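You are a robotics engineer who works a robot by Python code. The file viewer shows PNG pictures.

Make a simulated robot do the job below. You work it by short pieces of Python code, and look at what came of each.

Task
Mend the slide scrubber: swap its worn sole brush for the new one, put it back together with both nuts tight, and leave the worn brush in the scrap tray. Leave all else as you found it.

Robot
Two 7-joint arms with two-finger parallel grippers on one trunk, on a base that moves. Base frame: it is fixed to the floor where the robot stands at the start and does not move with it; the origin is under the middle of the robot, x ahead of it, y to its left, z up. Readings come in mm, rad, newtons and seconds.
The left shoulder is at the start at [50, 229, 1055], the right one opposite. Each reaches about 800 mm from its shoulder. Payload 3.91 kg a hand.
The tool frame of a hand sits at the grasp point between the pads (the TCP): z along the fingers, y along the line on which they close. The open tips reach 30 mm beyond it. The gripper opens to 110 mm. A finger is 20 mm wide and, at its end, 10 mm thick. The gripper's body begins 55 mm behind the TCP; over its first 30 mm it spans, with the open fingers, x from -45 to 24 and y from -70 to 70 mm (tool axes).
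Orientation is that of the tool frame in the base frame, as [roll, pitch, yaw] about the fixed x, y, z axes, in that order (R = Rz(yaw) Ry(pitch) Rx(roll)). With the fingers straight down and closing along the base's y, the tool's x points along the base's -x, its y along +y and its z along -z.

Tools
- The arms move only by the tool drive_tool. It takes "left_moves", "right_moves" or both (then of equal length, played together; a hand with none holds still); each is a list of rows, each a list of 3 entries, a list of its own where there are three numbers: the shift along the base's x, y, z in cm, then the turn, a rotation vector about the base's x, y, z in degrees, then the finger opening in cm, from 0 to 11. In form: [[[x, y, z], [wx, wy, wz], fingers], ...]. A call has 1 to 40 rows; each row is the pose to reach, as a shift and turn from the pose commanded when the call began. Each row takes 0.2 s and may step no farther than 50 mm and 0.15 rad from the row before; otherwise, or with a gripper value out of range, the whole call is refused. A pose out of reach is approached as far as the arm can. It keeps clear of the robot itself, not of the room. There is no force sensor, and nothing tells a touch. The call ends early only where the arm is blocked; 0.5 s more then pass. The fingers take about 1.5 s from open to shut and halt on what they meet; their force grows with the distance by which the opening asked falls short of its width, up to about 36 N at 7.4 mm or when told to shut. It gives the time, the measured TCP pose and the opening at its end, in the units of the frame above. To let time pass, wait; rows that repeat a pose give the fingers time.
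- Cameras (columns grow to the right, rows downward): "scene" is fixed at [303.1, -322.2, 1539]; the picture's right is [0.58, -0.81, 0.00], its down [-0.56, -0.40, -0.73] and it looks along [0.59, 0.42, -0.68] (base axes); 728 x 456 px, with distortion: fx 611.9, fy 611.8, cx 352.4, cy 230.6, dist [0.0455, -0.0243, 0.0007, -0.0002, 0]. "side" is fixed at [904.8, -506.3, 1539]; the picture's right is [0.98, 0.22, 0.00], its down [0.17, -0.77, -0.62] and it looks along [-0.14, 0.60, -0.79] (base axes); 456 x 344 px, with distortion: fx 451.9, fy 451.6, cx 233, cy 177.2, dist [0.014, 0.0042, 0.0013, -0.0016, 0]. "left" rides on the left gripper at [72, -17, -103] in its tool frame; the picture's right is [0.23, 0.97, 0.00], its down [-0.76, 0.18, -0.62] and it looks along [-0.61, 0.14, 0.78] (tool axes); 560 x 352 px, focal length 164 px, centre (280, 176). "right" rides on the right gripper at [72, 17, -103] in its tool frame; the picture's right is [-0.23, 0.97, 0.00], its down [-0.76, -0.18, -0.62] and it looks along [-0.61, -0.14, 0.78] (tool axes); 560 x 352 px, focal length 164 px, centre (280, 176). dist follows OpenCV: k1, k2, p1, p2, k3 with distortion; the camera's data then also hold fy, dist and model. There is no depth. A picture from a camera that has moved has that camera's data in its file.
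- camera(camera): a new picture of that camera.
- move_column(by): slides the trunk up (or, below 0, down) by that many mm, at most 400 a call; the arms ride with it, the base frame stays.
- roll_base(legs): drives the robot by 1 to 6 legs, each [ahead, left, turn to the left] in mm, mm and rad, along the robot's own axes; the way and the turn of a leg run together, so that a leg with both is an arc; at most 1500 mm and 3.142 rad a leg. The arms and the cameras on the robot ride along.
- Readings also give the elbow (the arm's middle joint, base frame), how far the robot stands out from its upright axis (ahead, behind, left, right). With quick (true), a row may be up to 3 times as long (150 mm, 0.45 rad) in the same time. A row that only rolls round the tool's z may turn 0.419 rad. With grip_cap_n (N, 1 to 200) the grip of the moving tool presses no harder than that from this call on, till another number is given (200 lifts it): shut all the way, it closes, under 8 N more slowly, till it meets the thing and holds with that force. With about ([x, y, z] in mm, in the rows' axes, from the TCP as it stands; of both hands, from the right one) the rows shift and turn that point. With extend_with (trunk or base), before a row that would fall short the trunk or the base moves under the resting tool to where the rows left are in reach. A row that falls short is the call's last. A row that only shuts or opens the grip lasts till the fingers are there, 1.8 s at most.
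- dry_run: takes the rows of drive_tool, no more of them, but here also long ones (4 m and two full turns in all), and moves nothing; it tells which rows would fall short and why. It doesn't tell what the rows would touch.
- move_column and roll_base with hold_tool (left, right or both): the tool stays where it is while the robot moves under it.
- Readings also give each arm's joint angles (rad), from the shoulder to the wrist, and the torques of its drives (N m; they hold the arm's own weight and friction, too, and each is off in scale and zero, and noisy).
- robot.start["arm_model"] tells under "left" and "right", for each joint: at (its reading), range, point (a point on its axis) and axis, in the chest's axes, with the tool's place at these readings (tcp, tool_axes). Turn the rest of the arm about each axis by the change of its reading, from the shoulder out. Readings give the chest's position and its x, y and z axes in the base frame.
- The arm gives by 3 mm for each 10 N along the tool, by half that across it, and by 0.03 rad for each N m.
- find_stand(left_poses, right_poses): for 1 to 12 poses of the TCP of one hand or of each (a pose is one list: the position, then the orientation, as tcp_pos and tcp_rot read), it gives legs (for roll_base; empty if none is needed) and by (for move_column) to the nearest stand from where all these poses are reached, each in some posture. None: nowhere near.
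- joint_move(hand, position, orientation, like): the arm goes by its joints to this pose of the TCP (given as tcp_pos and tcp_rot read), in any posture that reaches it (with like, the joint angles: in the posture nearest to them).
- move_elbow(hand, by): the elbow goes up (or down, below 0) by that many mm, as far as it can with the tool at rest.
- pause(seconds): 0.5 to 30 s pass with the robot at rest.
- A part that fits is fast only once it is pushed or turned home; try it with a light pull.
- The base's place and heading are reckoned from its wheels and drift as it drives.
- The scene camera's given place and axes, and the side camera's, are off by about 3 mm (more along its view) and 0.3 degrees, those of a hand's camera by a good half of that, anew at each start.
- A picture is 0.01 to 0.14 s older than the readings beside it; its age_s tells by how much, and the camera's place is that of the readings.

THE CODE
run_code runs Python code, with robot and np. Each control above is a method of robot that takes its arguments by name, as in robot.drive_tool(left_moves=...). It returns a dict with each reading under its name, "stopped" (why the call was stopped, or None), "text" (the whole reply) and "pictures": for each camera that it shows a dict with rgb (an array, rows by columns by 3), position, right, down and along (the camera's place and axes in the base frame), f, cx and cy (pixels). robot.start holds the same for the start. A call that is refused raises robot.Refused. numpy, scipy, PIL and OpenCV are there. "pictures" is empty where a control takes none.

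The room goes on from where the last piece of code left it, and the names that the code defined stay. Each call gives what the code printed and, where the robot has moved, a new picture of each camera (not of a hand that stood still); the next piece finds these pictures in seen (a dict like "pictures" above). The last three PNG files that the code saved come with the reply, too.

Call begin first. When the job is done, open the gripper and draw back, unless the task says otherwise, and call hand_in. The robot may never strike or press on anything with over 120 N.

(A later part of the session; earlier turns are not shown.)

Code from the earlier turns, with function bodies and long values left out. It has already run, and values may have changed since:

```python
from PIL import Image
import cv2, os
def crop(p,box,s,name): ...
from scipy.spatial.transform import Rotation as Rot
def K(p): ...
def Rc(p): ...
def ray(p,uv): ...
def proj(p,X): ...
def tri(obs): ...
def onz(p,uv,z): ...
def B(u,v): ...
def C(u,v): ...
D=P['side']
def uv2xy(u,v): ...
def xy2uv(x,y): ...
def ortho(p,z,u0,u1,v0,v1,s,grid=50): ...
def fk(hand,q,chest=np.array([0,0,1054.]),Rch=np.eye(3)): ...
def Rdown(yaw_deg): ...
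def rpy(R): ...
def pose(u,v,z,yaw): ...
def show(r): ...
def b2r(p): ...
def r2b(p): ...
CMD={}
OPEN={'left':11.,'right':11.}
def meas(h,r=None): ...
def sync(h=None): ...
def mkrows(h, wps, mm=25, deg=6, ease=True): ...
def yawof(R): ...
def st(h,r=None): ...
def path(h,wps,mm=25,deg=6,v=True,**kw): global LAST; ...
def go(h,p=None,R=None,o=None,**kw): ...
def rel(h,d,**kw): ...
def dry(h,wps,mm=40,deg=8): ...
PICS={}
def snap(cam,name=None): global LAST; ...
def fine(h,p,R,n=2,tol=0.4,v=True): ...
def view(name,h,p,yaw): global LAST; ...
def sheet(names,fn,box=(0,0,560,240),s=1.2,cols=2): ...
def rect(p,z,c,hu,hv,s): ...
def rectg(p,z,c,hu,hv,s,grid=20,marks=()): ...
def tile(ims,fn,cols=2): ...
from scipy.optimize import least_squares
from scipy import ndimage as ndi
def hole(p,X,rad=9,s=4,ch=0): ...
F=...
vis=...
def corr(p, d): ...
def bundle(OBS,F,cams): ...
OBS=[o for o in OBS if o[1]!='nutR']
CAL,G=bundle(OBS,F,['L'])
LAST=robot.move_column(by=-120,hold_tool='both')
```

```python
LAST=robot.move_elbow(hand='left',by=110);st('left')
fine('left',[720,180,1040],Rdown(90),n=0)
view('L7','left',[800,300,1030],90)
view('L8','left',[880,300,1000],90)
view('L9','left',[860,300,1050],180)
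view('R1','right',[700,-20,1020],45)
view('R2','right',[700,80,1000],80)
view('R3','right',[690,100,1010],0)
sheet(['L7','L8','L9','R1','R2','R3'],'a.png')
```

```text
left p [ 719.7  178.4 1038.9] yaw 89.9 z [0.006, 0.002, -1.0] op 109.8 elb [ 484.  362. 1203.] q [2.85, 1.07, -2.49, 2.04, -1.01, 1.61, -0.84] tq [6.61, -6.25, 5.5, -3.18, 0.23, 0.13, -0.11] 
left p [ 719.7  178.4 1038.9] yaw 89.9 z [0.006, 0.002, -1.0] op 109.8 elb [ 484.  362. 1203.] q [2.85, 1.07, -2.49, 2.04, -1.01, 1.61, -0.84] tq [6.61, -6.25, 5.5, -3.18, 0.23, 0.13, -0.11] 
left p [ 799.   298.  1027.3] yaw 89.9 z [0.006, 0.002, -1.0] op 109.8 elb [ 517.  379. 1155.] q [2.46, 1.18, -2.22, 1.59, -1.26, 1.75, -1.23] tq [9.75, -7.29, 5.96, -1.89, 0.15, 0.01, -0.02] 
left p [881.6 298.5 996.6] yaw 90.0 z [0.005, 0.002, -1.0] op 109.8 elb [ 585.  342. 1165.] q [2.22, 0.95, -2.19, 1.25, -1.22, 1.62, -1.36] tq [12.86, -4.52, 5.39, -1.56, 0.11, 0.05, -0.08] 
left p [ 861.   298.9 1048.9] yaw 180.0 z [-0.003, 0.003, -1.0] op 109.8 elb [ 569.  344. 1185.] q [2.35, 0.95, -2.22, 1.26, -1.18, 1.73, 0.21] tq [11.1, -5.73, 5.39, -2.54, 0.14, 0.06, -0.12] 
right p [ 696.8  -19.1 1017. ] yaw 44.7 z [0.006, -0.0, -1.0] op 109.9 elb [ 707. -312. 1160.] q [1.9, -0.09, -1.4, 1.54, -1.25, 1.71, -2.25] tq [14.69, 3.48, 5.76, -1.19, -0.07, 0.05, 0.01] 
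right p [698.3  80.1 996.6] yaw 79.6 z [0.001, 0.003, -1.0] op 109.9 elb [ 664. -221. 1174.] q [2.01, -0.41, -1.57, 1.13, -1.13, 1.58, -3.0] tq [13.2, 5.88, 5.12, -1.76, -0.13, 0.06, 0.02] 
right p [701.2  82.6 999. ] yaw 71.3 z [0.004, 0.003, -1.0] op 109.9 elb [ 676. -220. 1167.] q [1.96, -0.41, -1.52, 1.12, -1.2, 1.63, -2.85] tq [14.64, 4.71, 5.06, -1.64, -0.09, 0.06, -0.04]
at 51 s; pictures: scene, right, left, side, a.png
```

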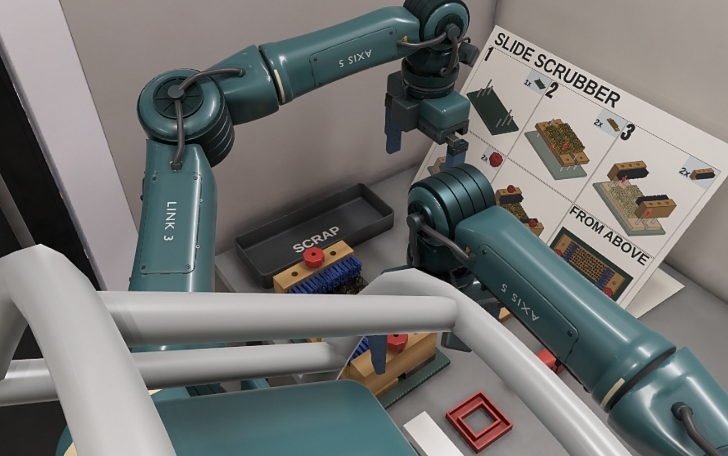

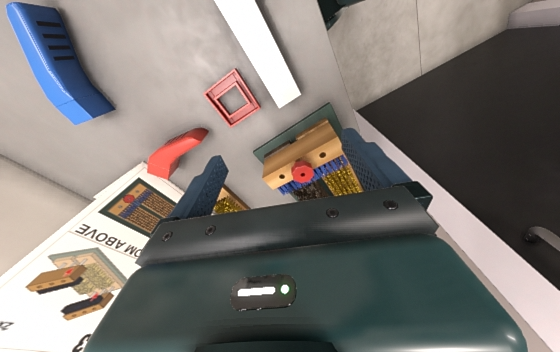

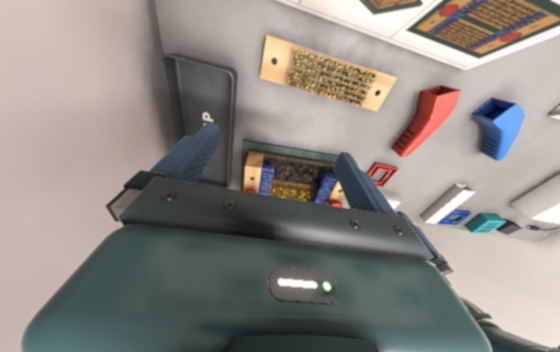

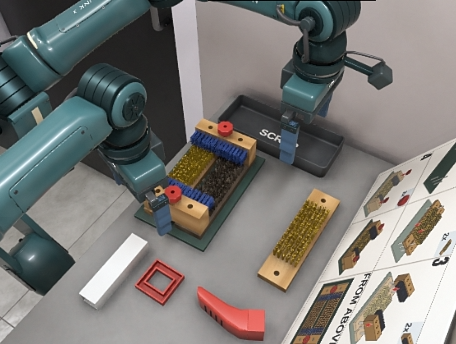

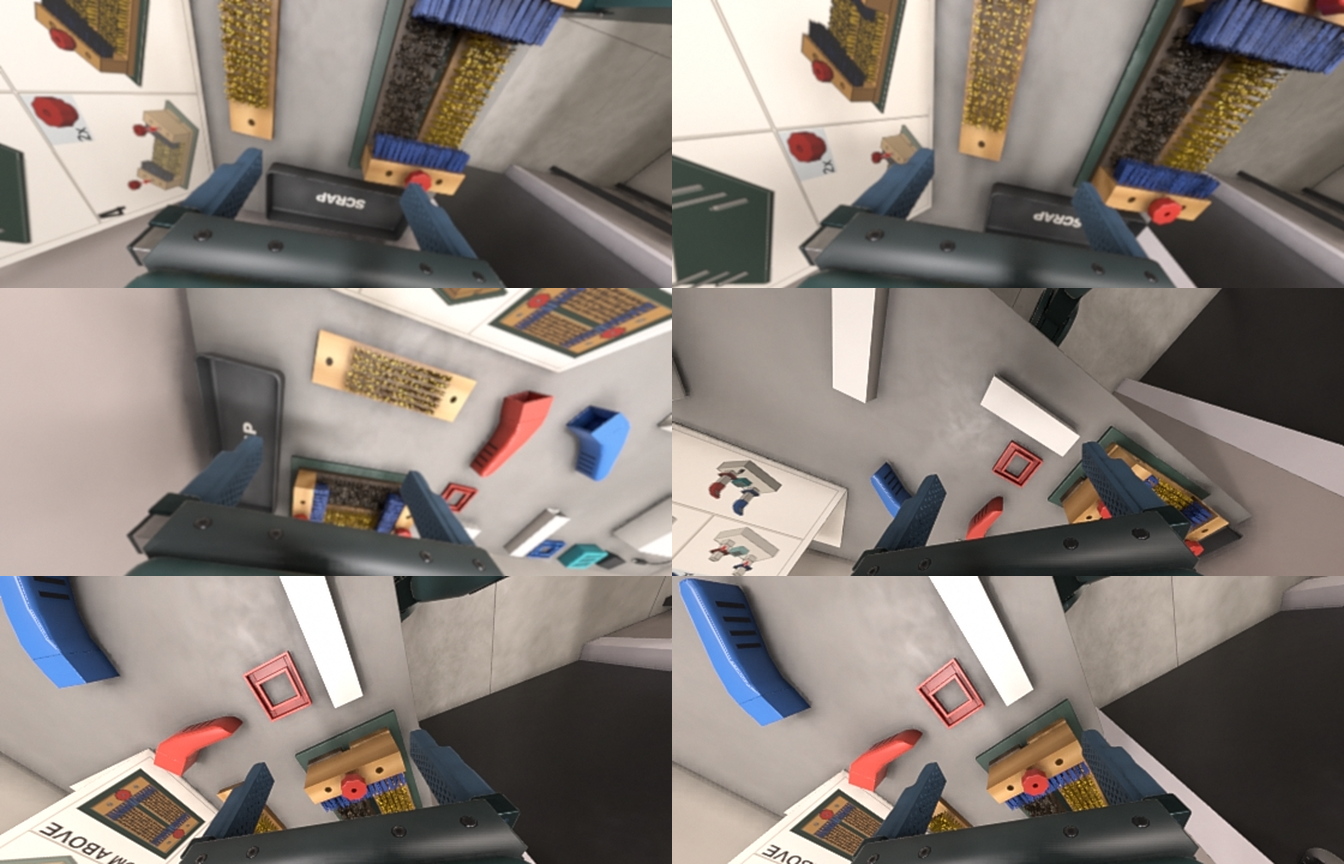

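```python
def path(h,wps,mm=25,deg=6,v=True,**kw):
    global LAST
    rows,(p,R,o)=mkrows(h,wps,mm,deg)
    r=robot.drive_tool(**{h+'_moves':rows},**kw);LAST=r
    extra=[l for l in r['text'].split('\n') if not any(l.startswith(k) for k in ('time','left_','right_','trunk travel','robot x','stands out','chest '))]
    bad=bool(r['stopped']) or any('reach' in l or 'short' in l for l in extra)
    if extra: print('NOTE',extra)
    OPEN[h]=o
    if bad:
        sync(h);st(h);raise RuntimeError('move fell short: %s'%r['stopped'])
    CMD[h]=(p,R)
    if v: st(h)
    return r
sync('right')
go('right',[700,0,1010],Rdown(60))
go('right',[690,-120,1030],Rdown(30))
vis.update({'L7':['newL','Lh1','Lh2'],'L8':['newL','Lh1','Lh2','nutL'],'L9':['newL','newR'],'R2':['Rh1','Rh2','nutR'],'R3':['Rh1','Rh2','nutR']})
F.update({k:list(v) for k,v in G.items()});F['newL']=[908,319,854];F['newR']=[906,144,854];F['nutR']=[705.5,146,930.5]
def collect(vis,F):
    O=[]
    for n,ks in vis.items():
        for k in ks:
            h=hole(PICS[n],F[k])
            if h is None: print('none',n,k);continue
            print(n,k,h[1],round(h[2],1),end=' | ');O.append((n,k,h[0]))
        print()
    return O
OBS=collect(vis,F)
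def bundle(OBS,F,cams,sp=0.5,sr=0.08):
    ks=sorted({o[1] for o in OBS});ns=sorted({o[0] for o in OBS})
    a=len(cams)*6;b=a+6*len(ns)
    def res(x):
        out=[];Q={n:corr(PICS[n],x[cams.index(n[0])*6:][:6]+x[a+6*i:][:6]) for i,n in enumerate(ns)}
        for n,k,uv in OBS:
            out+=list((proj(Q[n],x[b+3*ks.index(k):][:3])[0]-uv)/0.25)
        for ci in range(len(cams)): out+=list(x[ci*6:ci*6+3]/1.5)+list(x[ci*6+3:ci*6+6]/0.2)
        for i in range(len(ns)): out+=list(x[a+6*i:][:3]/sp)+list(x[a+6*i+3:][:3]/sr)
        return np.array(out)
    x0=np.r_[np.zeros(b),np.ravel([F[k] for k in ks])]
    s=least_squares(res,x0,loss='soft_l1');x=s.x
    r=res(x)[:2*len(OBS)].reshape(-1,2)*0.25
    print('rms px',np.sqrt((r**2).mean()))
    for o,e in zip(OBS,r):
        if np.abs(e).max()>0.6: print('  ',o[0],o[1],e.round(2).tolist())
    cal={c:x[i*6:i*6+6] for i,c in enumerate(cams)}
    G={k:x[b+3*i:][:3] for i,k in enumerate(ks)}
    print({c:np.round(v,2).tolist() for c,v in cal.items()})
    for i,n in enumerate(ns): print(n,np.round(x[a+6*i:][:6],2).tolist())
    for k in G: print(k,G[k])
    return cal,G
CAL,G=bundle(OBS,F,['L','R'])
```

```text
NOTE ["right joints allow a turn about the tool's z of: [4.538, -0.524]"]
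right p [ 697.9   -2.4 1011.2] yaw 60.1 z [-0.002, 0.007, -1.0] op 109.9 elb [ 698. -301. 1179.] q [1.97, -0.12, -1.5, 1.49, -1.17, 1.61, -2.57] tq [14.39, 3.88, 5.58, -1.95, -0.01, 0.12, -0.07] 
NOTE ["right joints allow a turn about the tool's z of: [4.887, -1.047]"]
right p [ 690.3 -122.8 1027.9] yaw 29.7 z [0.003, 0.005, -1.0] op 109.9 elb [ 681. -423. 1202.] q [2.07, 0.27, -1.53, 1.87, -1.06, 1.58, -2.05] tq [14.1, 1.64, 5.26, -2.5, 0.0, 0.11, -0.07] 
L1 Lh1 [662.4 319.5] 8.0 | L1 Lh2 [728.1 322.6] 8.0 | L1 Rh1 [671.2 143.2] 7.9 | L1 Rh2 [737.3 146.2] 7.3 | L1 newL [910.3 319.7] 7.5 | L1 newR [907.9 144.6] 7.0 | L1 nutL [695.3 321.4] 5.4 | 
L2 Lh1 [664.  319.7] 7.9 | L2 Lh2 [729.7 322.8] 7.4 | L2 Rh1 [672.7 144.7] 7.9 | L2 Rh2 [738.3 147.7] 7.3 | L2 nutL [696.8 321.5] 5.2 | 
L3 Lh1 [663.2 319.4] 7.9 | L3 Lh2 [729.  322.5] 7.5 | L3 Rh1 [671.9 144.1] 7.9 | L3 Rh2 [737.7 147. ] 7.3 | L3 nutL [696.2 321.5] 5.3 | 
L4 Rh1 [672.6 143.8] 7.7 | L4 Rh2 [738.4 146.7] 7.7 | L4 newR [908.3 144.4] 7.5 | 
L5 Lh1 [664.5 319.1] 7.0 | L5 Lh2 [730.3 322.2] 7.4 | L5 Rh1 [672.6 143.9] 8.1 | L5 newL [911.3 319.7] 7.5 | L5 nutL [697.2 321.3] 5.3 | 
L6 Lh2 [731.1 322.3] 8.3 | L6 Rh1 [674.  144.3] 6.5 | L6 Rh2 [739.6 147.5] 7.3 | L6 nutL [698.3 321. ] 5.3 | L6 nutR [706.8 145.9] 4.8 | 
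L7 newL [911.9 319.8] 7.6 | L7 Lh1 [663.3 318.9] 7.4 | L7 Lh2 [729.2 322.3] 7.5 | 
L8 newL [912.1 318.8] 7.6 | L8 Lh1 [661.6 316.2] 5.4 | L8 Lh2 [728.9 320.9] 7.5 | L8 nutL [695.6 319.6] 5.5 | 
L9 newL [913.4 321.4] 7.8 | L9 newR [910.7 147.4] 7.0 | 
R2 Rh1 [673.5 147.4] 8.2 | R2 Rh2 [739.8 150.3] 7.9 | R2 nutR [706.6 149. ] 5.4 | 
R3 Rh1 [674.9 147.3] 8.3 | R3 Rh2 [741.4 150.2] 8.0 | R3 nutR [708.1 149. ] 5.4 | 
rms px 0.12504226356264922
   L8 Lh1 [-0.68, 0.54]
{'L': [-0.11, 1.07, 0.09, 0.01, -0.01, 0.06], 'R': [0.42, -1.33, -0.17, 0.08, 0.03, 0.01]}
L1 [0.12, -0.15, 1.62, -0.01, 0.02, 0.02]
L2 [-0.25, -0.19, -0.52, 0.03, -0.03, -0.01]
L3 [0.23, 0.12, 0.17, -0.01, 0.01, 0.01]
L4 [-0.03, 0.09, 0.05, -0.01, -0.01, 0.01]
L5 [0.12, -0.22, -0.26, 0.02, 0.02, -0.04]
L6 [-0.18, 0.58, -0.24, -0.02, -0.01, -0.02]
L7 [-0.01, -0.31, -0.07, 0.03, 0.02, -0.02]
L8 [-0.24, 0.29, 0.39, -0.03, -0.1, 0.06]
L9 [0.2, 0.04, -0.11, 0.0, 0.03, 0.02]
R2 [-0.31, 0.12, 0.02, -0.01, -0.03, 0.0]
R3 [0.39, -0.26, -0.04, 0.02, 0.04, -0.0]
Lh1 [664.4 318.5 914.1]
Lh2 [729.9 322.3 913.1]
Rh1 [672.8 144.6 913.2]
Rh2 [738.3 147.5 913.1]
newL [912.5 320.9 852.4]
newR [909.7 145.4 852.7]
nutL [697.1 321.  932. ]
nutR [705.5 146.1 932. ]
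at 54 s; pictures: scene, right, side
```

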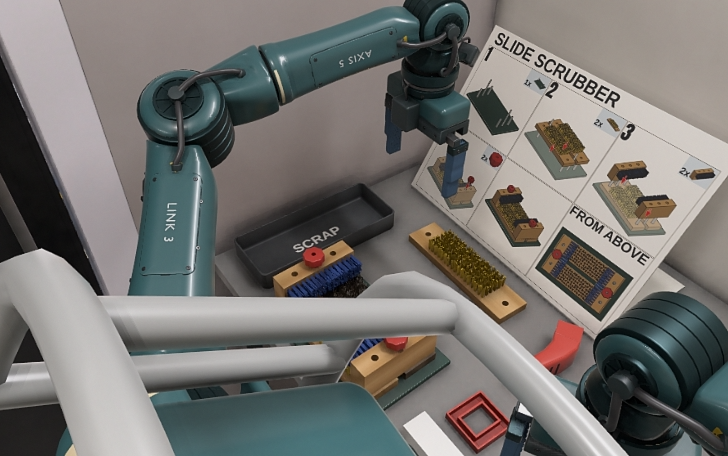

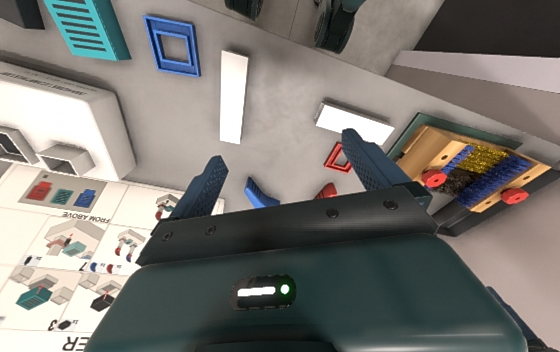

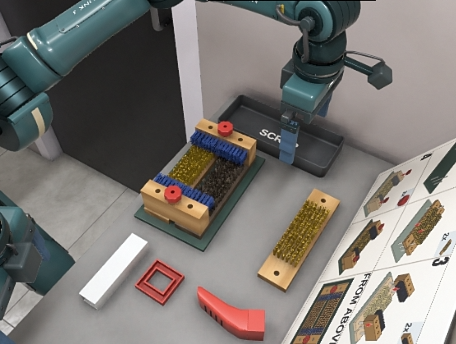

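```python
def cp(n):
    p=PICS[n] if isinstance(n,str) else n
    return corr(p,CAL[n[0]])
ims=[rectg(cp(n),932,G['nutR'],25,25,8,grid=10,marks=[G['nutR']]) for n in ['L3','L4','R3']]+[rectg(cp(n),932,G['nutL'],25,25,8,grid=10,marks=[G['nutL']]) for n in ['L1','L6','L5']]
tile(ims,'a.png',3)
crop(PICS['R3'],(240,100,400,210),8,'b.png')
crop(PICS['L8'],(330,0,560,200),5,'c.png')
```

```text
at 54 s; pictures: a.png, b.png, c.png
```

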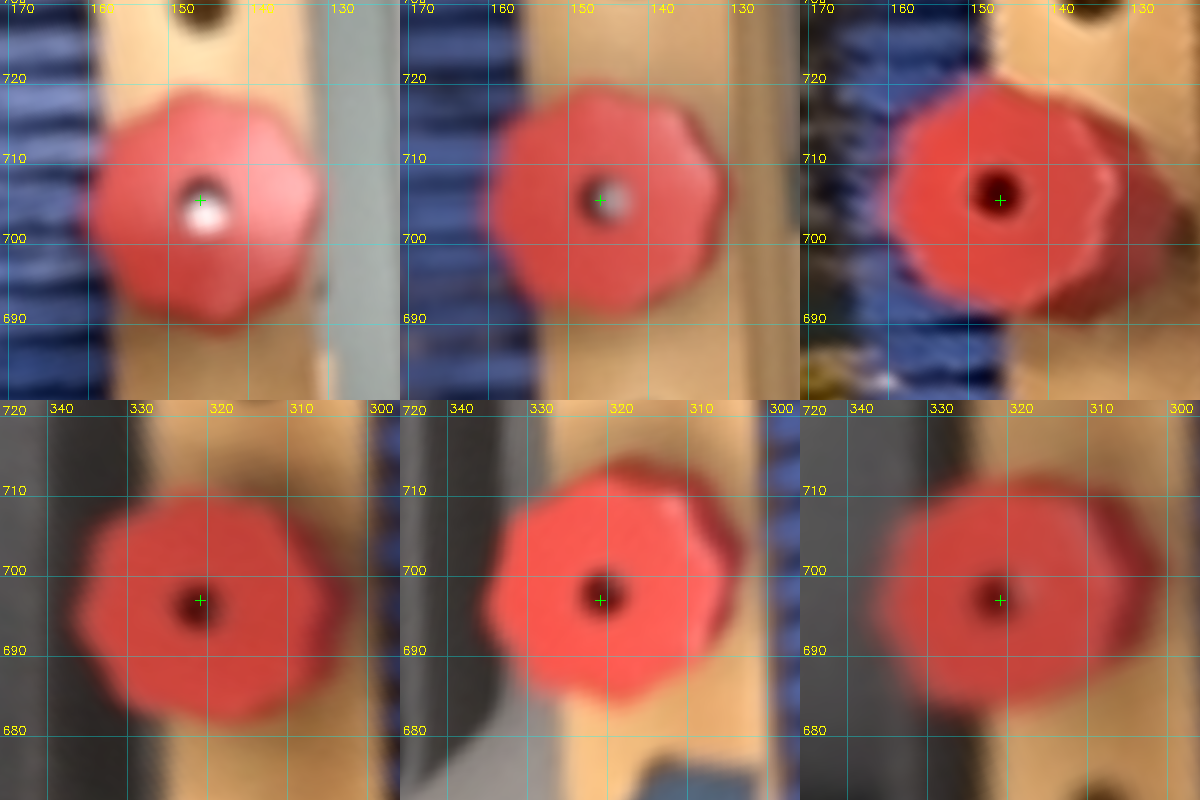

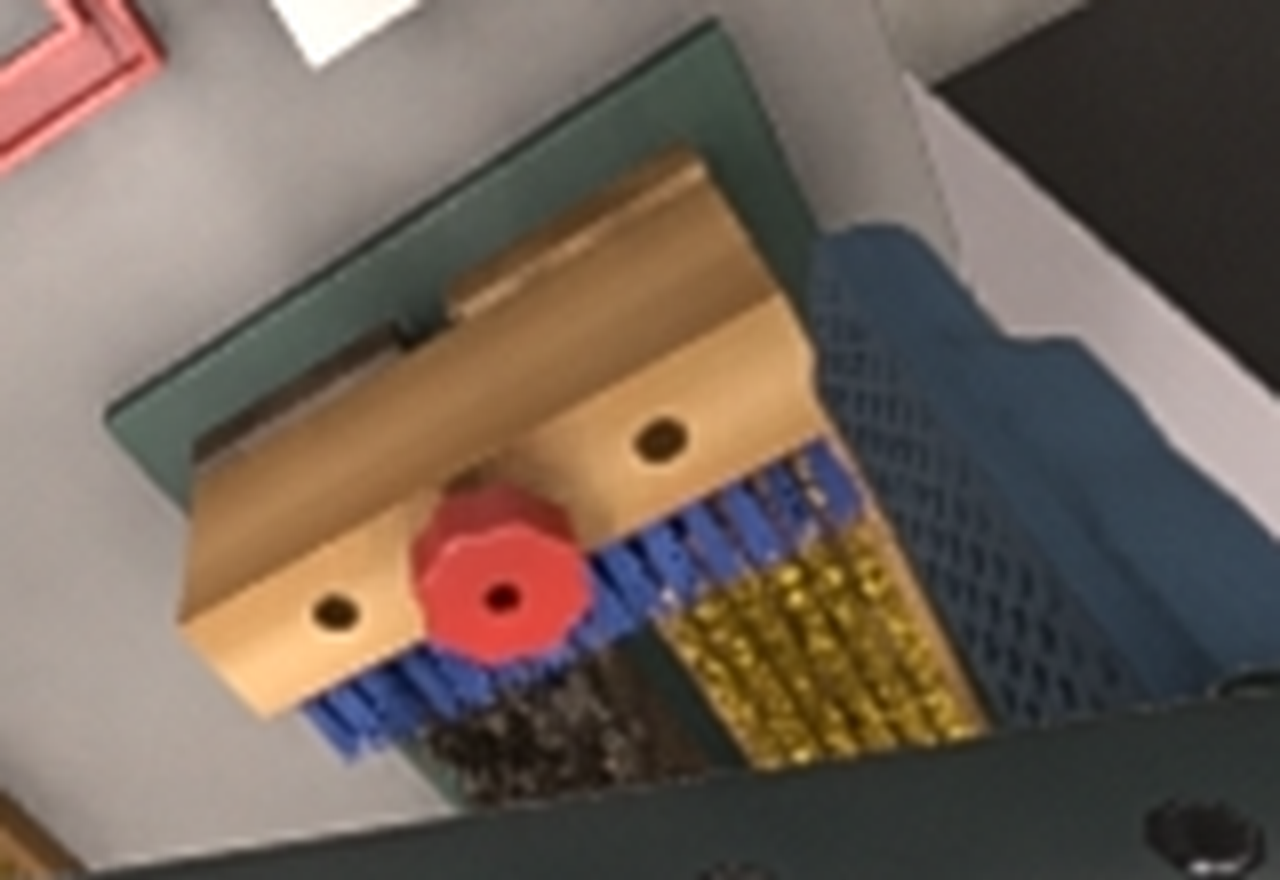

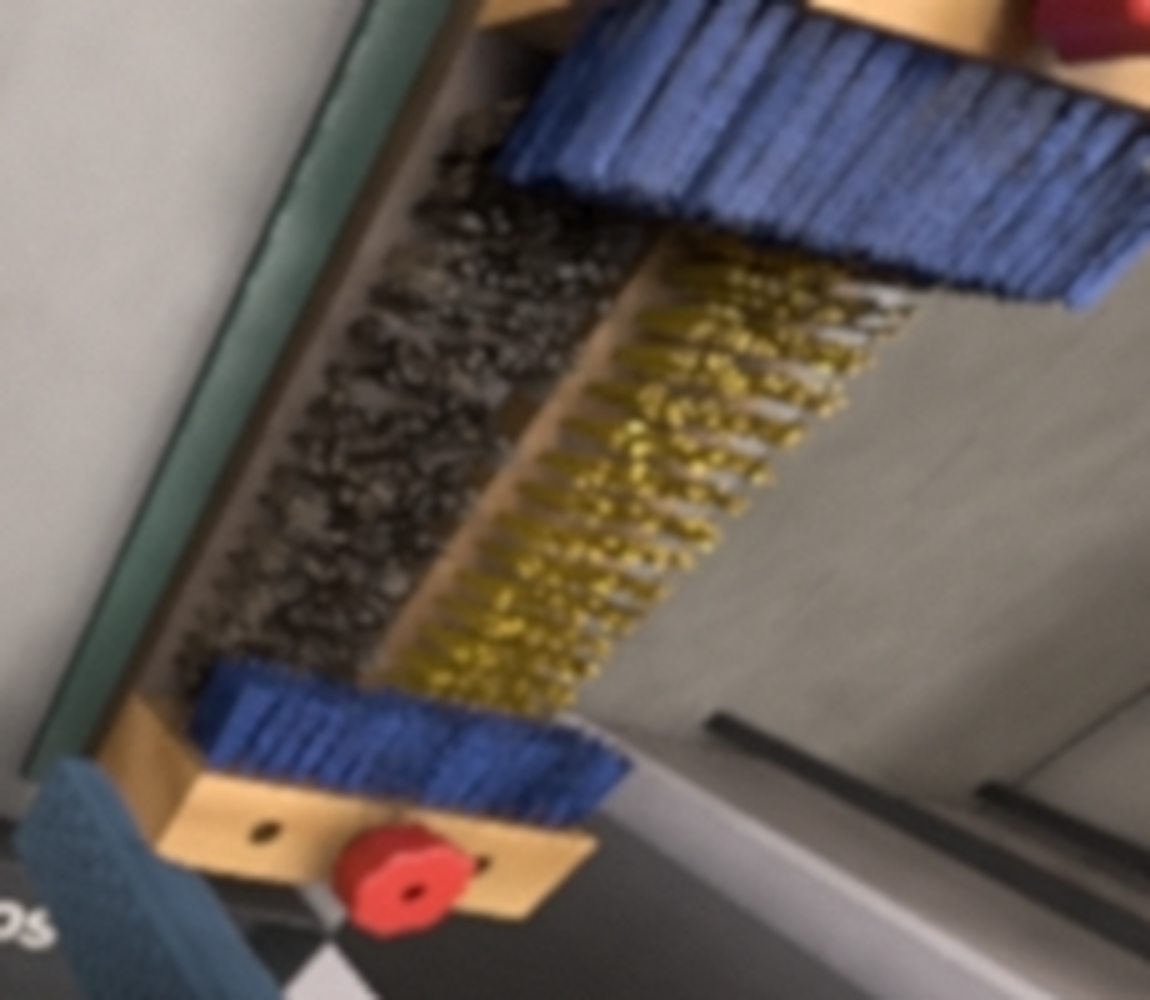

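```python
def rest(t=0.5):
    global LAST
    LAST=robot.pause(seconds=t)
def err(h,p,R):
    pm,Rm=meas(h);return np.array(p,float)-pm,np.degrees(Rot.from_matrix(R@Rm.T).as_rotvec())
def fine(h,p,R,n=4,tol=0.35,atol=0.15,gain=0.8,v=True,log=False):
    # closed loop on the measured pose; afterwards CMD names the wanted pose
    p=np.array(p,float)
    for i in range(n):
        rest()
        e,w=err(h,p,R)
        if log: print('   err',e.round(2).tolist(),w.round(2).tolist())
        if np.abs(e).max()<tol and np.abs(w).max()<atol: break
        pc,Rc_=CMD[h]
        go(h,pc+gain*e,Rot.from_rotvec(np.radians(w*gain)).as_matrix()@Rc_,v=False)
    else:
        rest();e,w=err(h,p,R)
        if log: print('   err',e.round(2).tolist(),w.round(2).tolist())
    CMD[h]=(p,R)
    if v: st(h)
import builtins
_old=path
def path(h,wps,mm=25,deg=6,v=True,**kw):
    global LAST
    rows,(p,R,o)=mkrows(h,wps,mm,deg)
    r=robot.drive_tool(**{h+'_moves':rows},**kw);LAST=r
    extra=[l for l in r['text'].split('\n') if not any(l.startswith(k) for k in ('time','left_','right_','trunk travel','robot x','stands out','chest ')) and 'joints allow a turn' not in l]
    bad=bool(r['stopped']) or any('reach' in l or 'short' in l for l in extra)
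    if extra: print('NOTE',extra)
    OPEN[h]=o
    if bad:
        sync(h);st(h);raise RuntimeError('move fell short: %s'%r['stopped'])
    CMD[h]=(p,R)
    if v: st(h)
    return r
go('left',[780,230,1030],Rdown(75),5.0)
NR=np.array([705.5,146.1]);NL=np.array([697.1,321.0])
go('left',[*NR,1000],Rdown(-15),5.0)
go('left',[*NR,975],Rdown(-15),5.0)
fine('left',[*NR,975],Rdown(-15),log=True)
p=snap('left','L10')
print(hole(cp('L10'),G['nutR']),hole(cp('L10'),G['Rh1']))
crop(p,(180,40,400,220),5,'a.png')
```

```text
left p [ 780.4  228.6 1029.9] yaw 75.1 z [0.005, 0.005, -1.0] op 50.6 elb [ 525.  377. 1157.] q [2.39, 1.16, -2.07, 1.79, -1.22, 1.76, -1.24] tq [8.37, -5.56, 5.97, -2.65, 0.26, 0.03, -0.09] 
left p [706.1 144.7 997.7] yaw -14.9 z [0.002, -0.006, -1.0] op 50.6 elb [ 525.  381. 1140.] q [2.31, 1.2, -1.92, 2.19, -1.17, 1.7, -2.43] tq [8.05, -5.11, 5.2, -2.85, 0.2, 0.17, 0.0] 
left p [706.1 145.  973.6] yaw -14.7 z [0.002, -0.007, -1.0] op 50.6 elb [ 526.  387. 1131.] q [2.25, 1.22, -1.94, 2.22, -1.23, 1.65, -2.42] tq [8.38, -3.92, 4.71, -1.94, 0.19, 0.05, -0.03] 
   err [-0.58, 1.18, 0.9] [0.42, 0.12, -0.29]
   err [-1.27, 0.42, 1.3] [-0.27, 0.01, 0.17]
   err [0.48, -0.35, 0.5] [-0.09, -0.21, -0.06]
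   err [-0.14, 0.81, -0.9] [0.23, 0.29, -0.12]
   err [-0.3, -0.84, -0.1] [-0.05, -0.28, -0.06]
left p [705.8 146.9 975.1] yaw -14.9 z [-0.005, 0.001, -1.0] op 50.6 elb [ 522.  382. 1134.] q [2.32, 1.21, -2.0, 2.21, -1.2, 1.65, -2.43] tq [7.16, -4.71, 4.69, -2.52, 0.18, 0.05, -0.12] 
(array([278.2, 140.8]), array([704.3, 145.6]), np.float64(5.2950259827353445)) (array([275.2, 100. ]), array([671.6, 143.9]), np.float64(8.160522647099059))
at 66 s; pictures: scene, left, side, a.png
```

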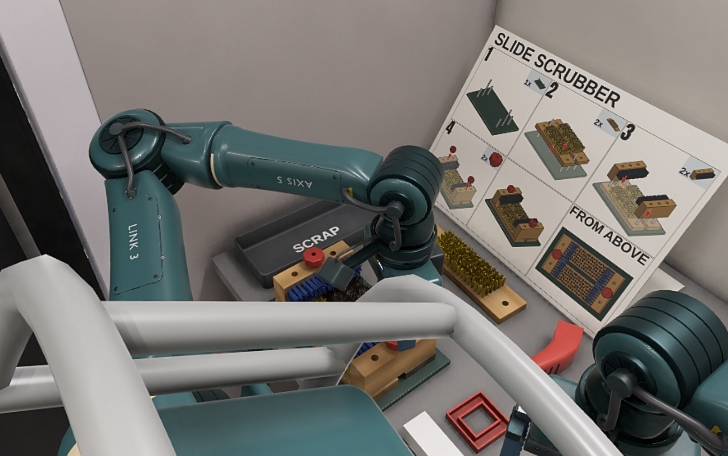

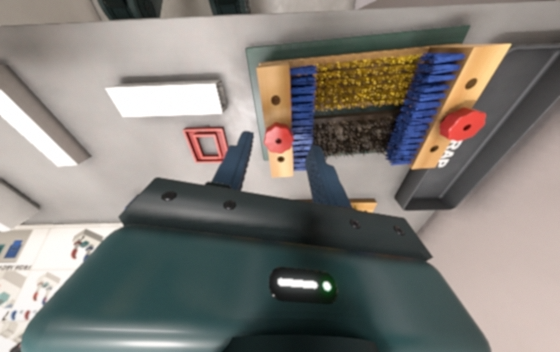

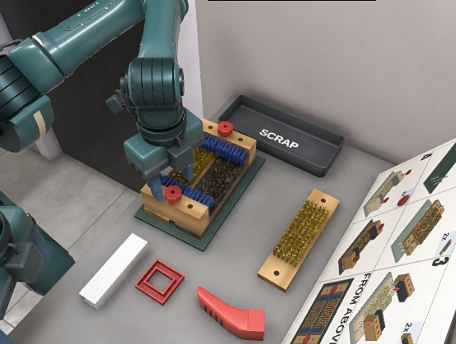

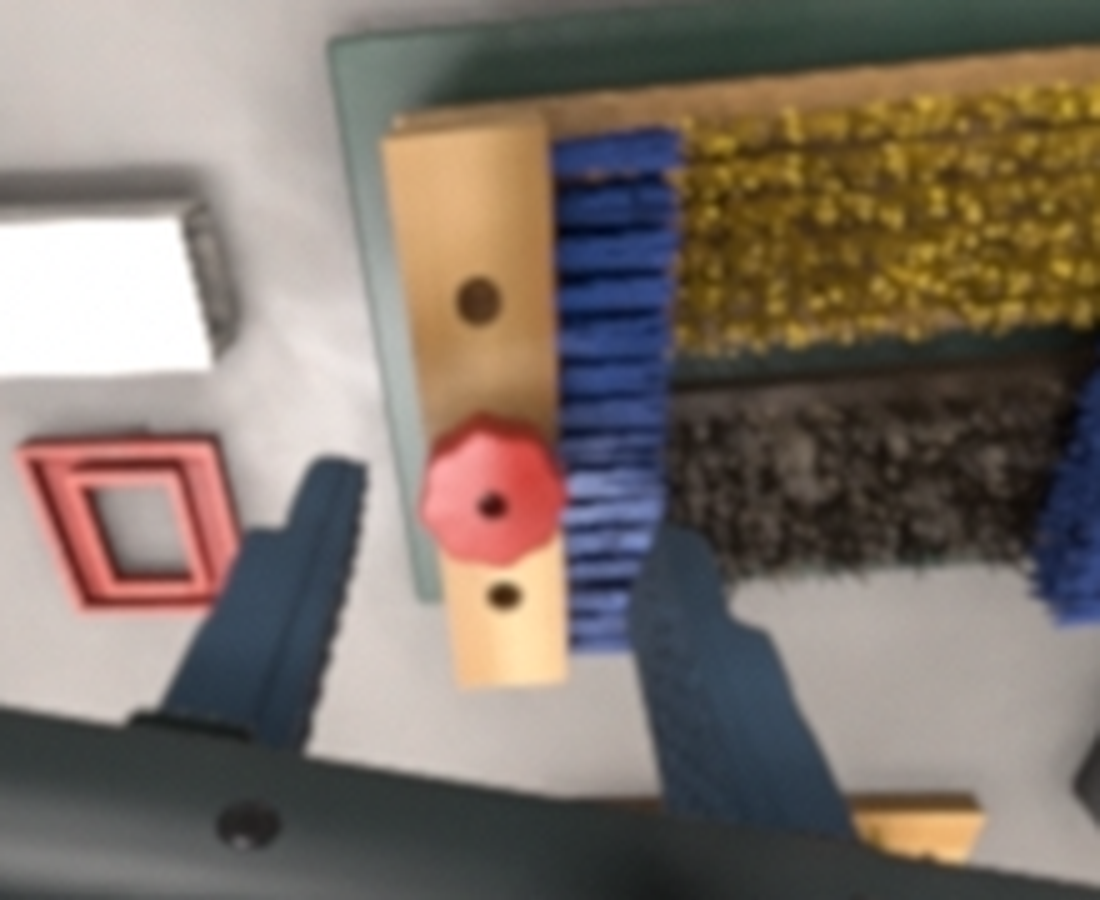

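```python
NR=np.array([704.4,145.7])
go('left',[*NR,947],Rdown(-15),mm=10)
fine('left',[*NR,947],Rdown(-15),n=2,tol=0.7,atol=0.35,gain=0.6,log=True)
S0=snap('side');C0=snap('scene')
go('left',o=0.0);rest();st('left')
p=snap('left','L11')
go('left',R=Rdown(-11),deg=1);rest();st('left')
p2=snap('left','L12')
for n in ('L11','L12'): print(n,[hole(cp(n),G[k])[1] for k in ('Rh1','Lh1','Lh2')])
sheet(['L11','L12'],'a.png',box=(180,40,540,220),s=3,cols=1)
```

```text
left p [702.6 145.5 946. ] yaw -14.9 z [-0.005, 0.001, -1.0] op 50.6 elb [ 524.  387. 1124.] q [2.25, 1.23, -2.02, 2.25, -1.27, 1.59, -2.42] tq [7.5, -4.71, 5.06, -1.96, 0.1, -0.01, -0.13] 
   err [1.61, 0.14, 0.8] [-0.05, -0.28, -0.06]
   err [-0.78, -0.28, -0.8] [-0.05, -0.28, -0.06]
   err [0.17, -0.58, 0.4] [0.2, 0.18, -0.06]
left p [704.2 146.3 946.6] yaw -14.9 z [0.003, -0.004, -1.0] op 50.6 elb [ 522.  385. 1120.] q [2.25, 1.24, -2.02, 2.25, -1.28, 1.59, -2.42] tq [7.74, -4.14, 5.22, -2.13, 0.18, 0.0, -0.08] 
left p [705.3 145.9 946.4] yaw -14.9 z [0.003, -0.004, -1.0] op 27.1 elb [ 520.  384. 1123.] q [2.25, 1.23, -2.02, 2.25, -1.28, 1.59, -2.42] tq [7.44, -3.88, 5.08, -2.22, -0.18, 0.39, -0.12] 
left p [705.3 145.9 946.4] yaw -15.0 z [0.006, -0.006, -1.0] op 27.1 elb [ 521.  387. 1124.] q [2.25, 1.23, -2.02, 2.25, -1.28, 1.59, -2.42] tq [7.65, -4.07, 4.86, -1.95, -0.25, 0.47, -0.09] 
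left p [705.2 145.9 946.4] yaw -11.4 z [0.004, -0.007, -1.0] op 27.1 elb [ 520.  388. 1122.] q [2.25, 1.23, -2.01, 2.25, -1.28, 1.59, -2.36] tq [8.19, -4.13, 5.08, -2.34, -0.5, 0.47, 0.12] 
left p [705.2 145.8 946.4] yaw -11.2 z [0.003, -0.003, -1.0] op 27.1 elb [ 520.  388. 1122.] q [2.25, 1.23, -2.01, 2.25, -1.28, 1.59, -2.35] tq [8.47, -5.11, 5.09, -2.64, -0.63, 0.43, 0.06] 
L11 [array([672.8, 143.5]), array([664.4, 316.7]), array([730., 321.])]
L12 [array([672. , 144.2]), array([663.5, 315.9]), array([728.6, 320.2])]
at 73 s; pictures: scene, left, side, a.png
```

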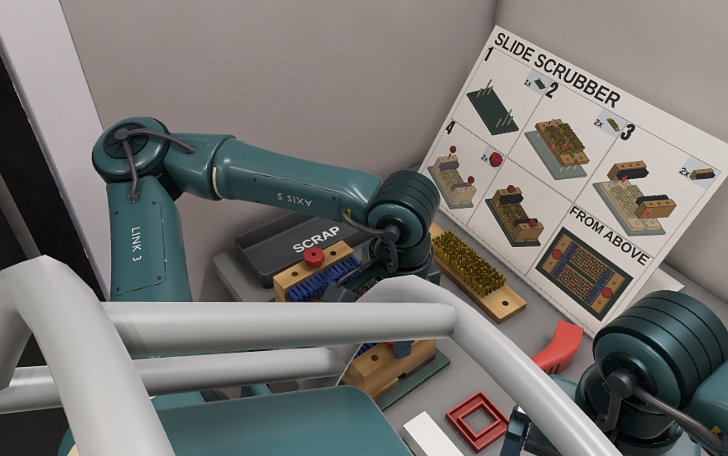

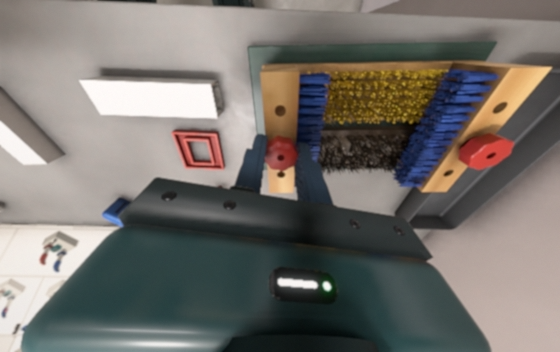

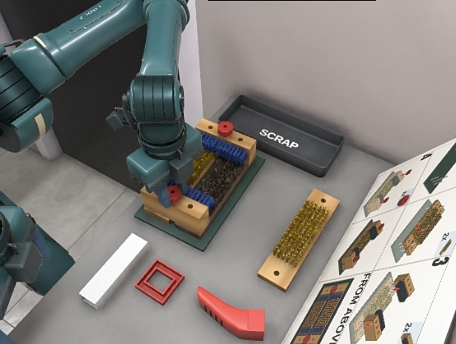

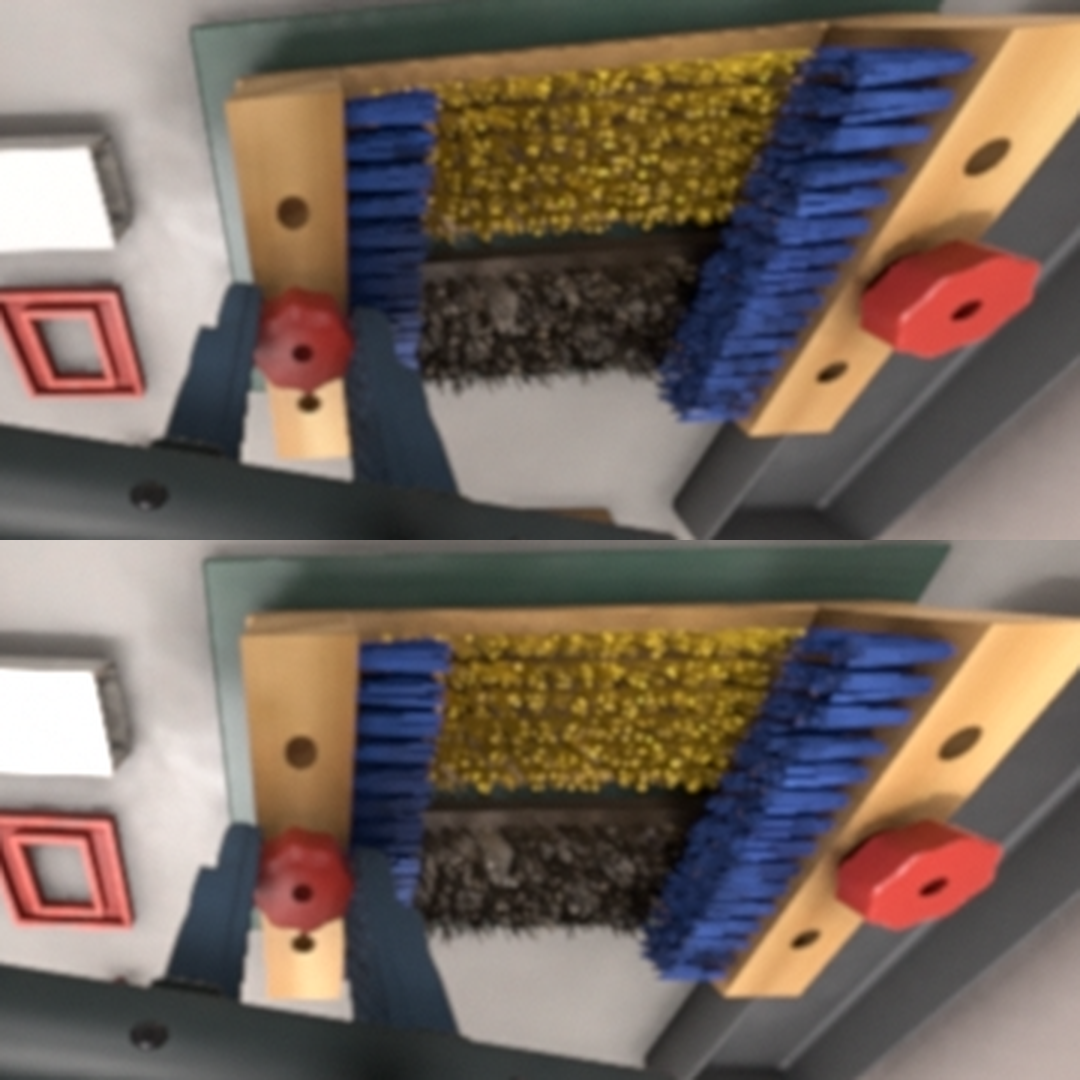

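```python
def intool(p,uv,zt,h='left'):
    # where a pixel's ray meets the plane z=zt of the tool frame (needs p['tp'])
    o,v=ray(p,uv);P0,R0=p['tp'];o=R0.T@(o-P0);v=R0.T@v
    return o+v*(zt-o[2])/v[2]
_snap=snap
def snap(cam,name=None):
    q=_snap(cam,name)
    if cam in('left','right'): q['tp']=meas(cam)
    return q
def shift(a,b,box):
    A=cv2.cvtColor(a['rgb'][box[1]:box[3],box[0]:box[2]],cv2.COLOR_RGB2GRAY).astype(np.float32)
    Bq=cv2.cvtColor(b['rgb'][box[1]:box[3],box[0]:box[2]],cv2.COLOR_RGB2GRAY).astype(np.float32)
    M=np.eye(2,3,dtype=np.float32)
    try:
        cc,M=cv2.findTransformECC(A,Bq,M,cv2.MOTION_TRANSLATION,(3,100,1e-5),None,3)
        return np.round(M[:,2].astype(float),2).tolist(),round(cc,3)
    except Exception as e: return None
def moved():
    s=snap('side');return shift(D,s,(190,228,222,254)),shift(D,s,(245,140,272,175))
print(moved())
for y in (20,50,80):
    go('left',R=Rdown(y),deg=5);
rest();st('left');print(moved())
p=snap('left','L13')
sheet(['L12','L13'],'a.png',box=(220,100,340,200),s=5,cols=2)
```

```text
(([-0.12, -0.09], 0.991), ([-0.03, -0.03], 0.99))
left p [705.3 145.5 946.5] yaw 19.7 z [0.005, -0.002, -1.0] op 27.1 elb [ 523.  388. 1127.] q [2.24, 1.24, -2.02, 2.26, -1.29, 1.58, -1.81] tq [7.34, -3.68, 4.81, -3.38, -0.37, 1.02, -0.01] 
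left p [704.5 144.9 946.3] yaw 49.9 z [0.002, -0.002, -1.0] op 27.1 elb [ 523.  383. 1131.] q [2.26, 1.23, -2.05, 2.26, -1.29, 1.57, -1.28] tq [7.48, -4.1, 5.59, -3.62, -0.53, 0.37, 0.02] 
left p [704.8 144.8 946.4] yaw 79.7 z [0.004, 0.001, -1.0] op 27.1 elb [ 523.  377. 1136.] q [2.31, 1.22, -2.1, 2.25, -1.27, 1.56, -0.77] tq [7.42, -4.48, 4.88, -2.81, -0.46, 0.38, -0.04] 
left p [704.8 144.8 946.4] yaw 79.7 z [0.004, 0.001, -1.0] op 27.0 elb [ 523.  377. 1136.] q [2.31, 1.22, -2.1, 2.25, -1.27, 1.56, -0.77] tq [8.04, -4.29, 5.3, -2.79, -0.43, 0.39, -0.04] 
(([-0.01, -0.06], 0.999), ([-0.03, -0.01], 0.989))
at 78 s; pictures: scene, left, side, a.png
```

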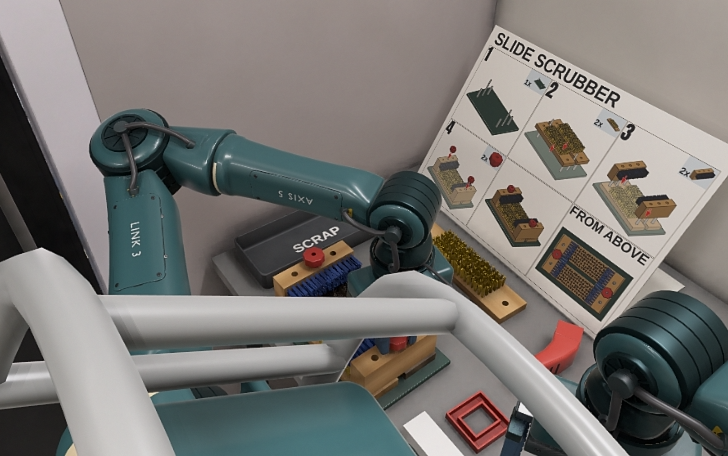

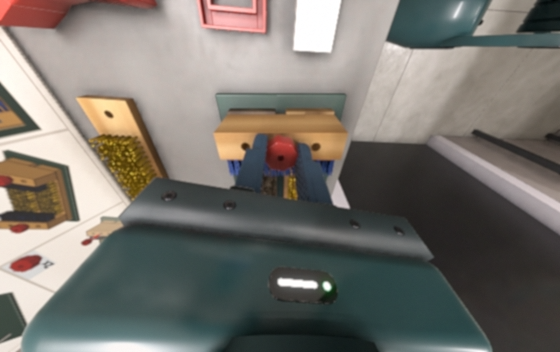

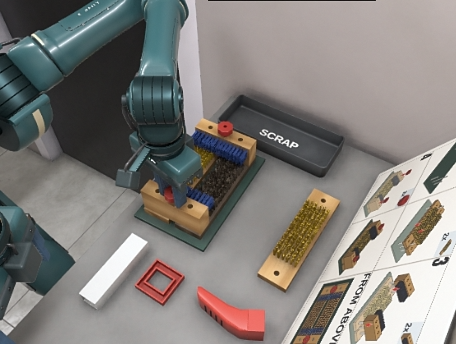

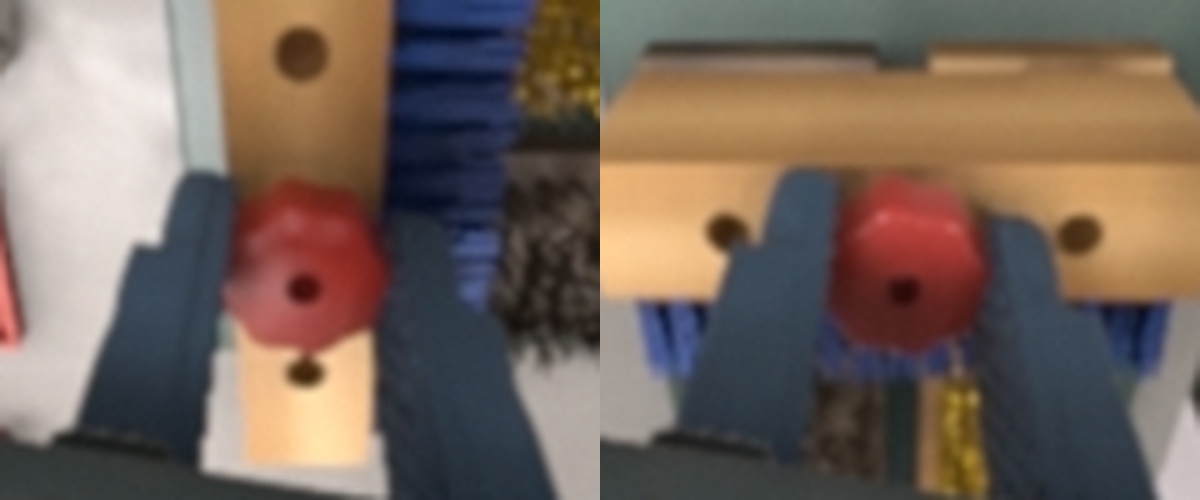

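```python
def roll(h,yaw1,dz=0,step=15,o=None,v=True,yaw0=None):
    # turn about the upright tool axis from the commanded yaw to yaw1 (may exceed 180), rising by dz
    p0,R0=CMD[h]
    y0=YAW[h] if yaw0 is None else yaw0
    n=int(np.ceil(abs(yaw1-y0)/step))
    wps=[(p0+np.array([0,0,dz*i/n]),Rot.from_euler('z',(yaw1-y0)*i/n,degrees=True).as_matrix()@R0,o) for i in range(1,n+1)]
    # keep each call under 170 degrees so that the rotation vectors stay plain
    k=int(170//(abs(yaw1-y0)/n))
    for i in range(0,n,k): path(h,wps[i:i+k],deg=step+1,v=False)
    YAW[h]=yaw1
    if v: st(h)
YAW={'left':80}
roll('left',170,0.5,step=8);roll('left',255,0.5,step=8);rest();p=snap('left','L14');print(moved())
go('left',o=4.5);roll('left',-15,step=20);rest();st('left');p=snap('left','L15')
sheet(['L12','L14','L15'],'a.png',box=(230,100,330,200),s=4.5,cols=3)
def nutz(n,xy,z0):
    p=cp(n);h=hole(p,[*xy,z0],rad=7)
    o,v=ray(p,h[0]);t=((np.array(xy)-o[:2])@v[:2])/(v[:2]@v[:2]);X=o+t*v
    return X
for n in ('L11','L12','L13','L14','L15'): print(n,nutz(n,NR,932))
```

```text
left p [705.6 146.  946.1] yaw 169.7 z [-0.001, -0.002, -1.0] op 27.1 elb [ 521.  384. 1134.] q [2.33, 1.22, -2.12, 2.25, -1.27, 1.55, 0.79] tq [7.61, -3.81, 5.43, -2.64, -0.16, 1.55, -0.05] 
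left p [705.1 145.5 948.3] yaw -105.2 z [0.003, -0.003, -1.0] op 27.1 elb [ 519.  385. 1139.] q [2.34, 1.22, -2.14, 2.26, -1.28, 1.54, 2.27] tq [7.2, -3.79, 4.0, -2.09, -0.2, 1.36, -0.03] 
(([-0.02, -0.12], 0.994), ([-0.08, -0.02], 0.989))
left p [703.2 148.6 946.7] yaw -105.1 z [0.003, -0.001, -1.0] op 45.0 elb [ 518.  387. 1134.] q [2.34, 1.23, -2.14, 2.26, -1.28, 1.54, 2.27] tq [8.2, -4.66, 4.97, -1.53, 0.13, -0.05, -0.11] 
left p [704.7 145.9 948. ] yaw -15.2 z [0.002, -0.002, -1.0] op 45.0 elb [ 526.  385. 1112.] q [2.12, 1.25, -1.88, 2.25, -1.3, 1.63, -2.41] tq [7.72, -3.59, 5.29, -1.63, 0.11, 0.1, -0.01] 
left p [704.6 146.  948. ] yaw -15.0 z [0.002, -0.002, -1.0] op 45.0 elb [ 526.  385. 1112.] q [2.12, 1.25, -1.88, 2.25, -1.3, 1.63, -2.41] tq [8.08, -3.79, 5.07, -1.6, 0.15, 0.07, -0.06] 
L11 [704.4 145.3 933.9]
L12 [704.4 145.9 931.8]
L13 [706.  145.8 931.9]
L14 [706.4 145.7 931.6]
L15 [704.4 145.7 936.2]
at 88 s; pictures: scene, left, side, a.png
```

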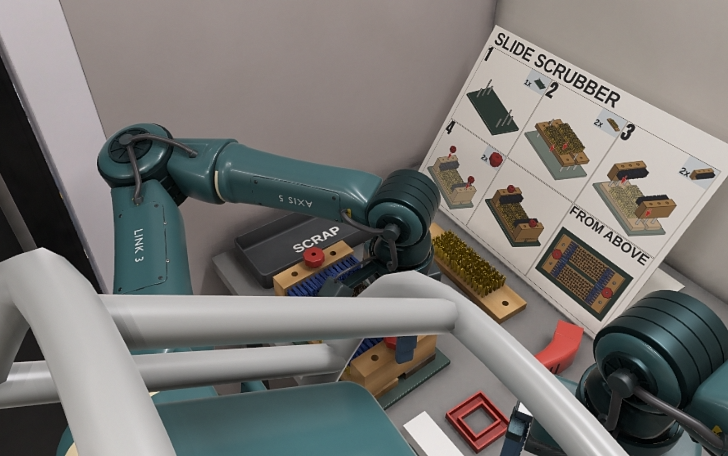

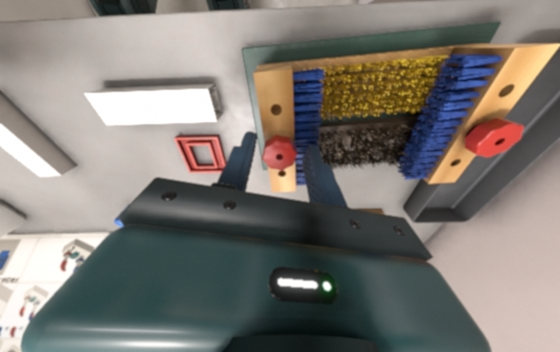

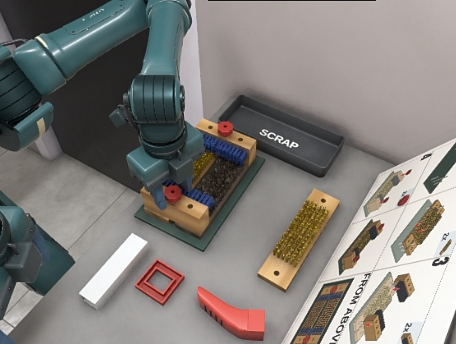

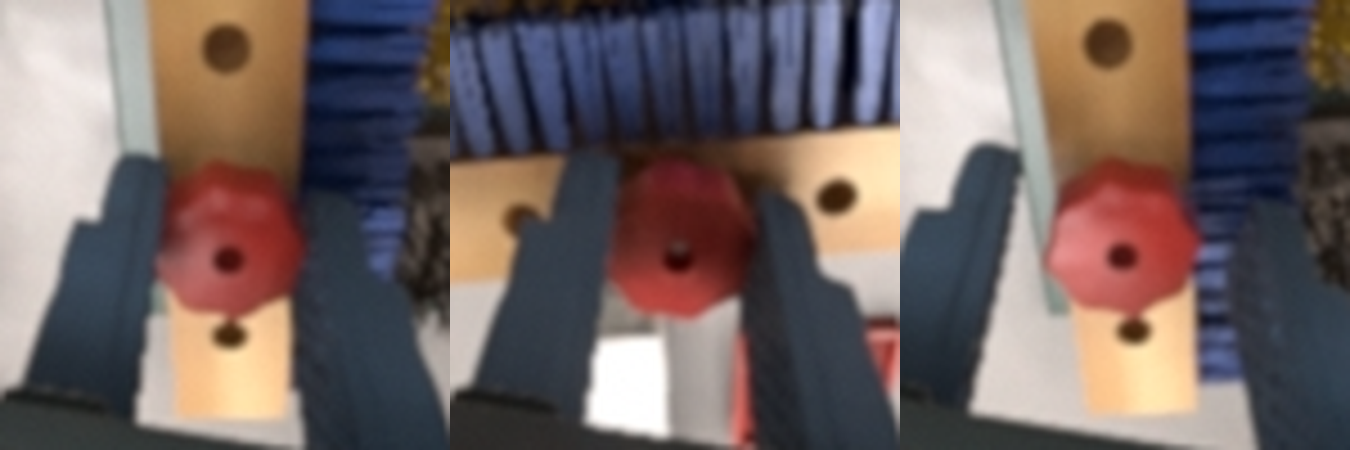

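```python
NR=np.array([705.3,145.6])
def zz(): return round(meas('left')[0][2],1)
def unstroke(rise=2.2,y0=-15,y1=255,pull=4):
    go('left',o=0.0,v=False);rest();z0=zz();op=LAST['left_opening']
    roll('left',y1,rise,step=9,v=False);rest();z1=zz();st('left')
    rel('left',[0,0,pull],mm=1.5,v=False);rest();z2=zz();st('left')
    print('grip',op,'z',z0,z1,'pulled',z2,'gain',round(z2-z1,1),moved())
    return z2-z1
def back(y0=-15,pull=4):
    rel('left',[0,0,-pull],mm=2,v=False)
    go('left',o=4.5,v=False);roll('left',y0,step=20,v=False);rest()
go('left',[*NR,949],Rdown(-15));
for i in range(2):
    g=unstroke()
    if g>3: break
    back();st('left');snap('left','L16');print(nutz('L16',NR,932+2.2*(i+2)))
crop(snap('side'),(140,160,220,230),10,'a.png')
```

```text
left p [705.5 146.1 948.5] yaw -14.9 z [0.002, -0.002, -1.0] op 45.0 elb [ 526.  385. 1112.] q [2.12, 1.25, -1.87, 2.25, -1.3, 1.63, -2.41] tq [8.26, -3.82, 4.95, -1.99, 0.18, 0.06, -0.08] 
left p [704.3 146.  950.2] yaw -105.5 z [-0.005, -0.003, -1.0] op 27.0 elb [ 521.  381. 1141.] q [2.36, 1.21, -2.14, 2.24, -1.25, 1.55, 2.27] tq [9.3, -3.97, 5.91, -4.07, -0.92, 0.78, -0.12] 
left p [705.2 145.9 949.7] yaw -105.4 z [-0.007, -0.007, -1.0] op 27.0 elb [ 518.  382. 1136.] q [2.37, 1.21, -2.14, 2.24, -1.24, 1.55, 2.27] tq [11.49, -4.53, 8.39, -3.73, -0.33, 0.68, -0.01] 
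grip 27.0 z 948.5 950.2 pulled 949.7 gain -0.5 (([0.03, -0.35], 0.98), ([0.01, -0.03], 0.989))
left p [705.3 145.4 950.3] yaw -14.8 z [0.002, -0.002, -1.0] op 45.1 elb [ 526.  387. 1116.] q [2.13, 1.25, -1.89, 2.25, -1.3, 1.63, -2.41] tq [8.09, -2.88, 4.88, -2.05, 0.12, 0.04, 0.0] 
[705.3 145.6 934.5]
left p [704.5 145.9 950.6] yaw -105.0 z [-0.006, -0.005, -1.0] op 26.8 elb [ 520.  384. 1138.] q [2.34, 1.21, -2.12, 2.25, -1.26, 1.55, 2.28] tq [9.24, -3.98, 6.37, -3.99, -0.79, 0.83, 0.0] 
left p [705.8 145.4 952.2] yaw -104.9 z [-0.004, -0.008, -1.0] op 26.8 elb [ 518.  383. 1140.] q [2.34, 1.22, -2.12, 2.24, -1.25, 1.56, 2.28] tq [11.53, -4.81, 8.17, -4.36, -0.67, 1.07, -0.16] 
grip 26.8 z 949.9 950.6 pulled 952.2 gain 1.6 (([0.34, -0.39], 0.933), ([0.18, -0.14], 0.98))
left p [705.7 145.8 952.7] yaw -14.9 z [0.006, 0.002, -1.0] op 44.9 elb [ 522.  387. 1117.] q [2.16, 1.24, -1.9, 2.25, -1.29, 1.63, -2.41] tq [8.31, -3.22, 4.84, -1.88, 0.14, 0.02, -0.02] 
[705.3 146.3 936.8]
at 120 s; pictures: scene, left, side, a.png
```

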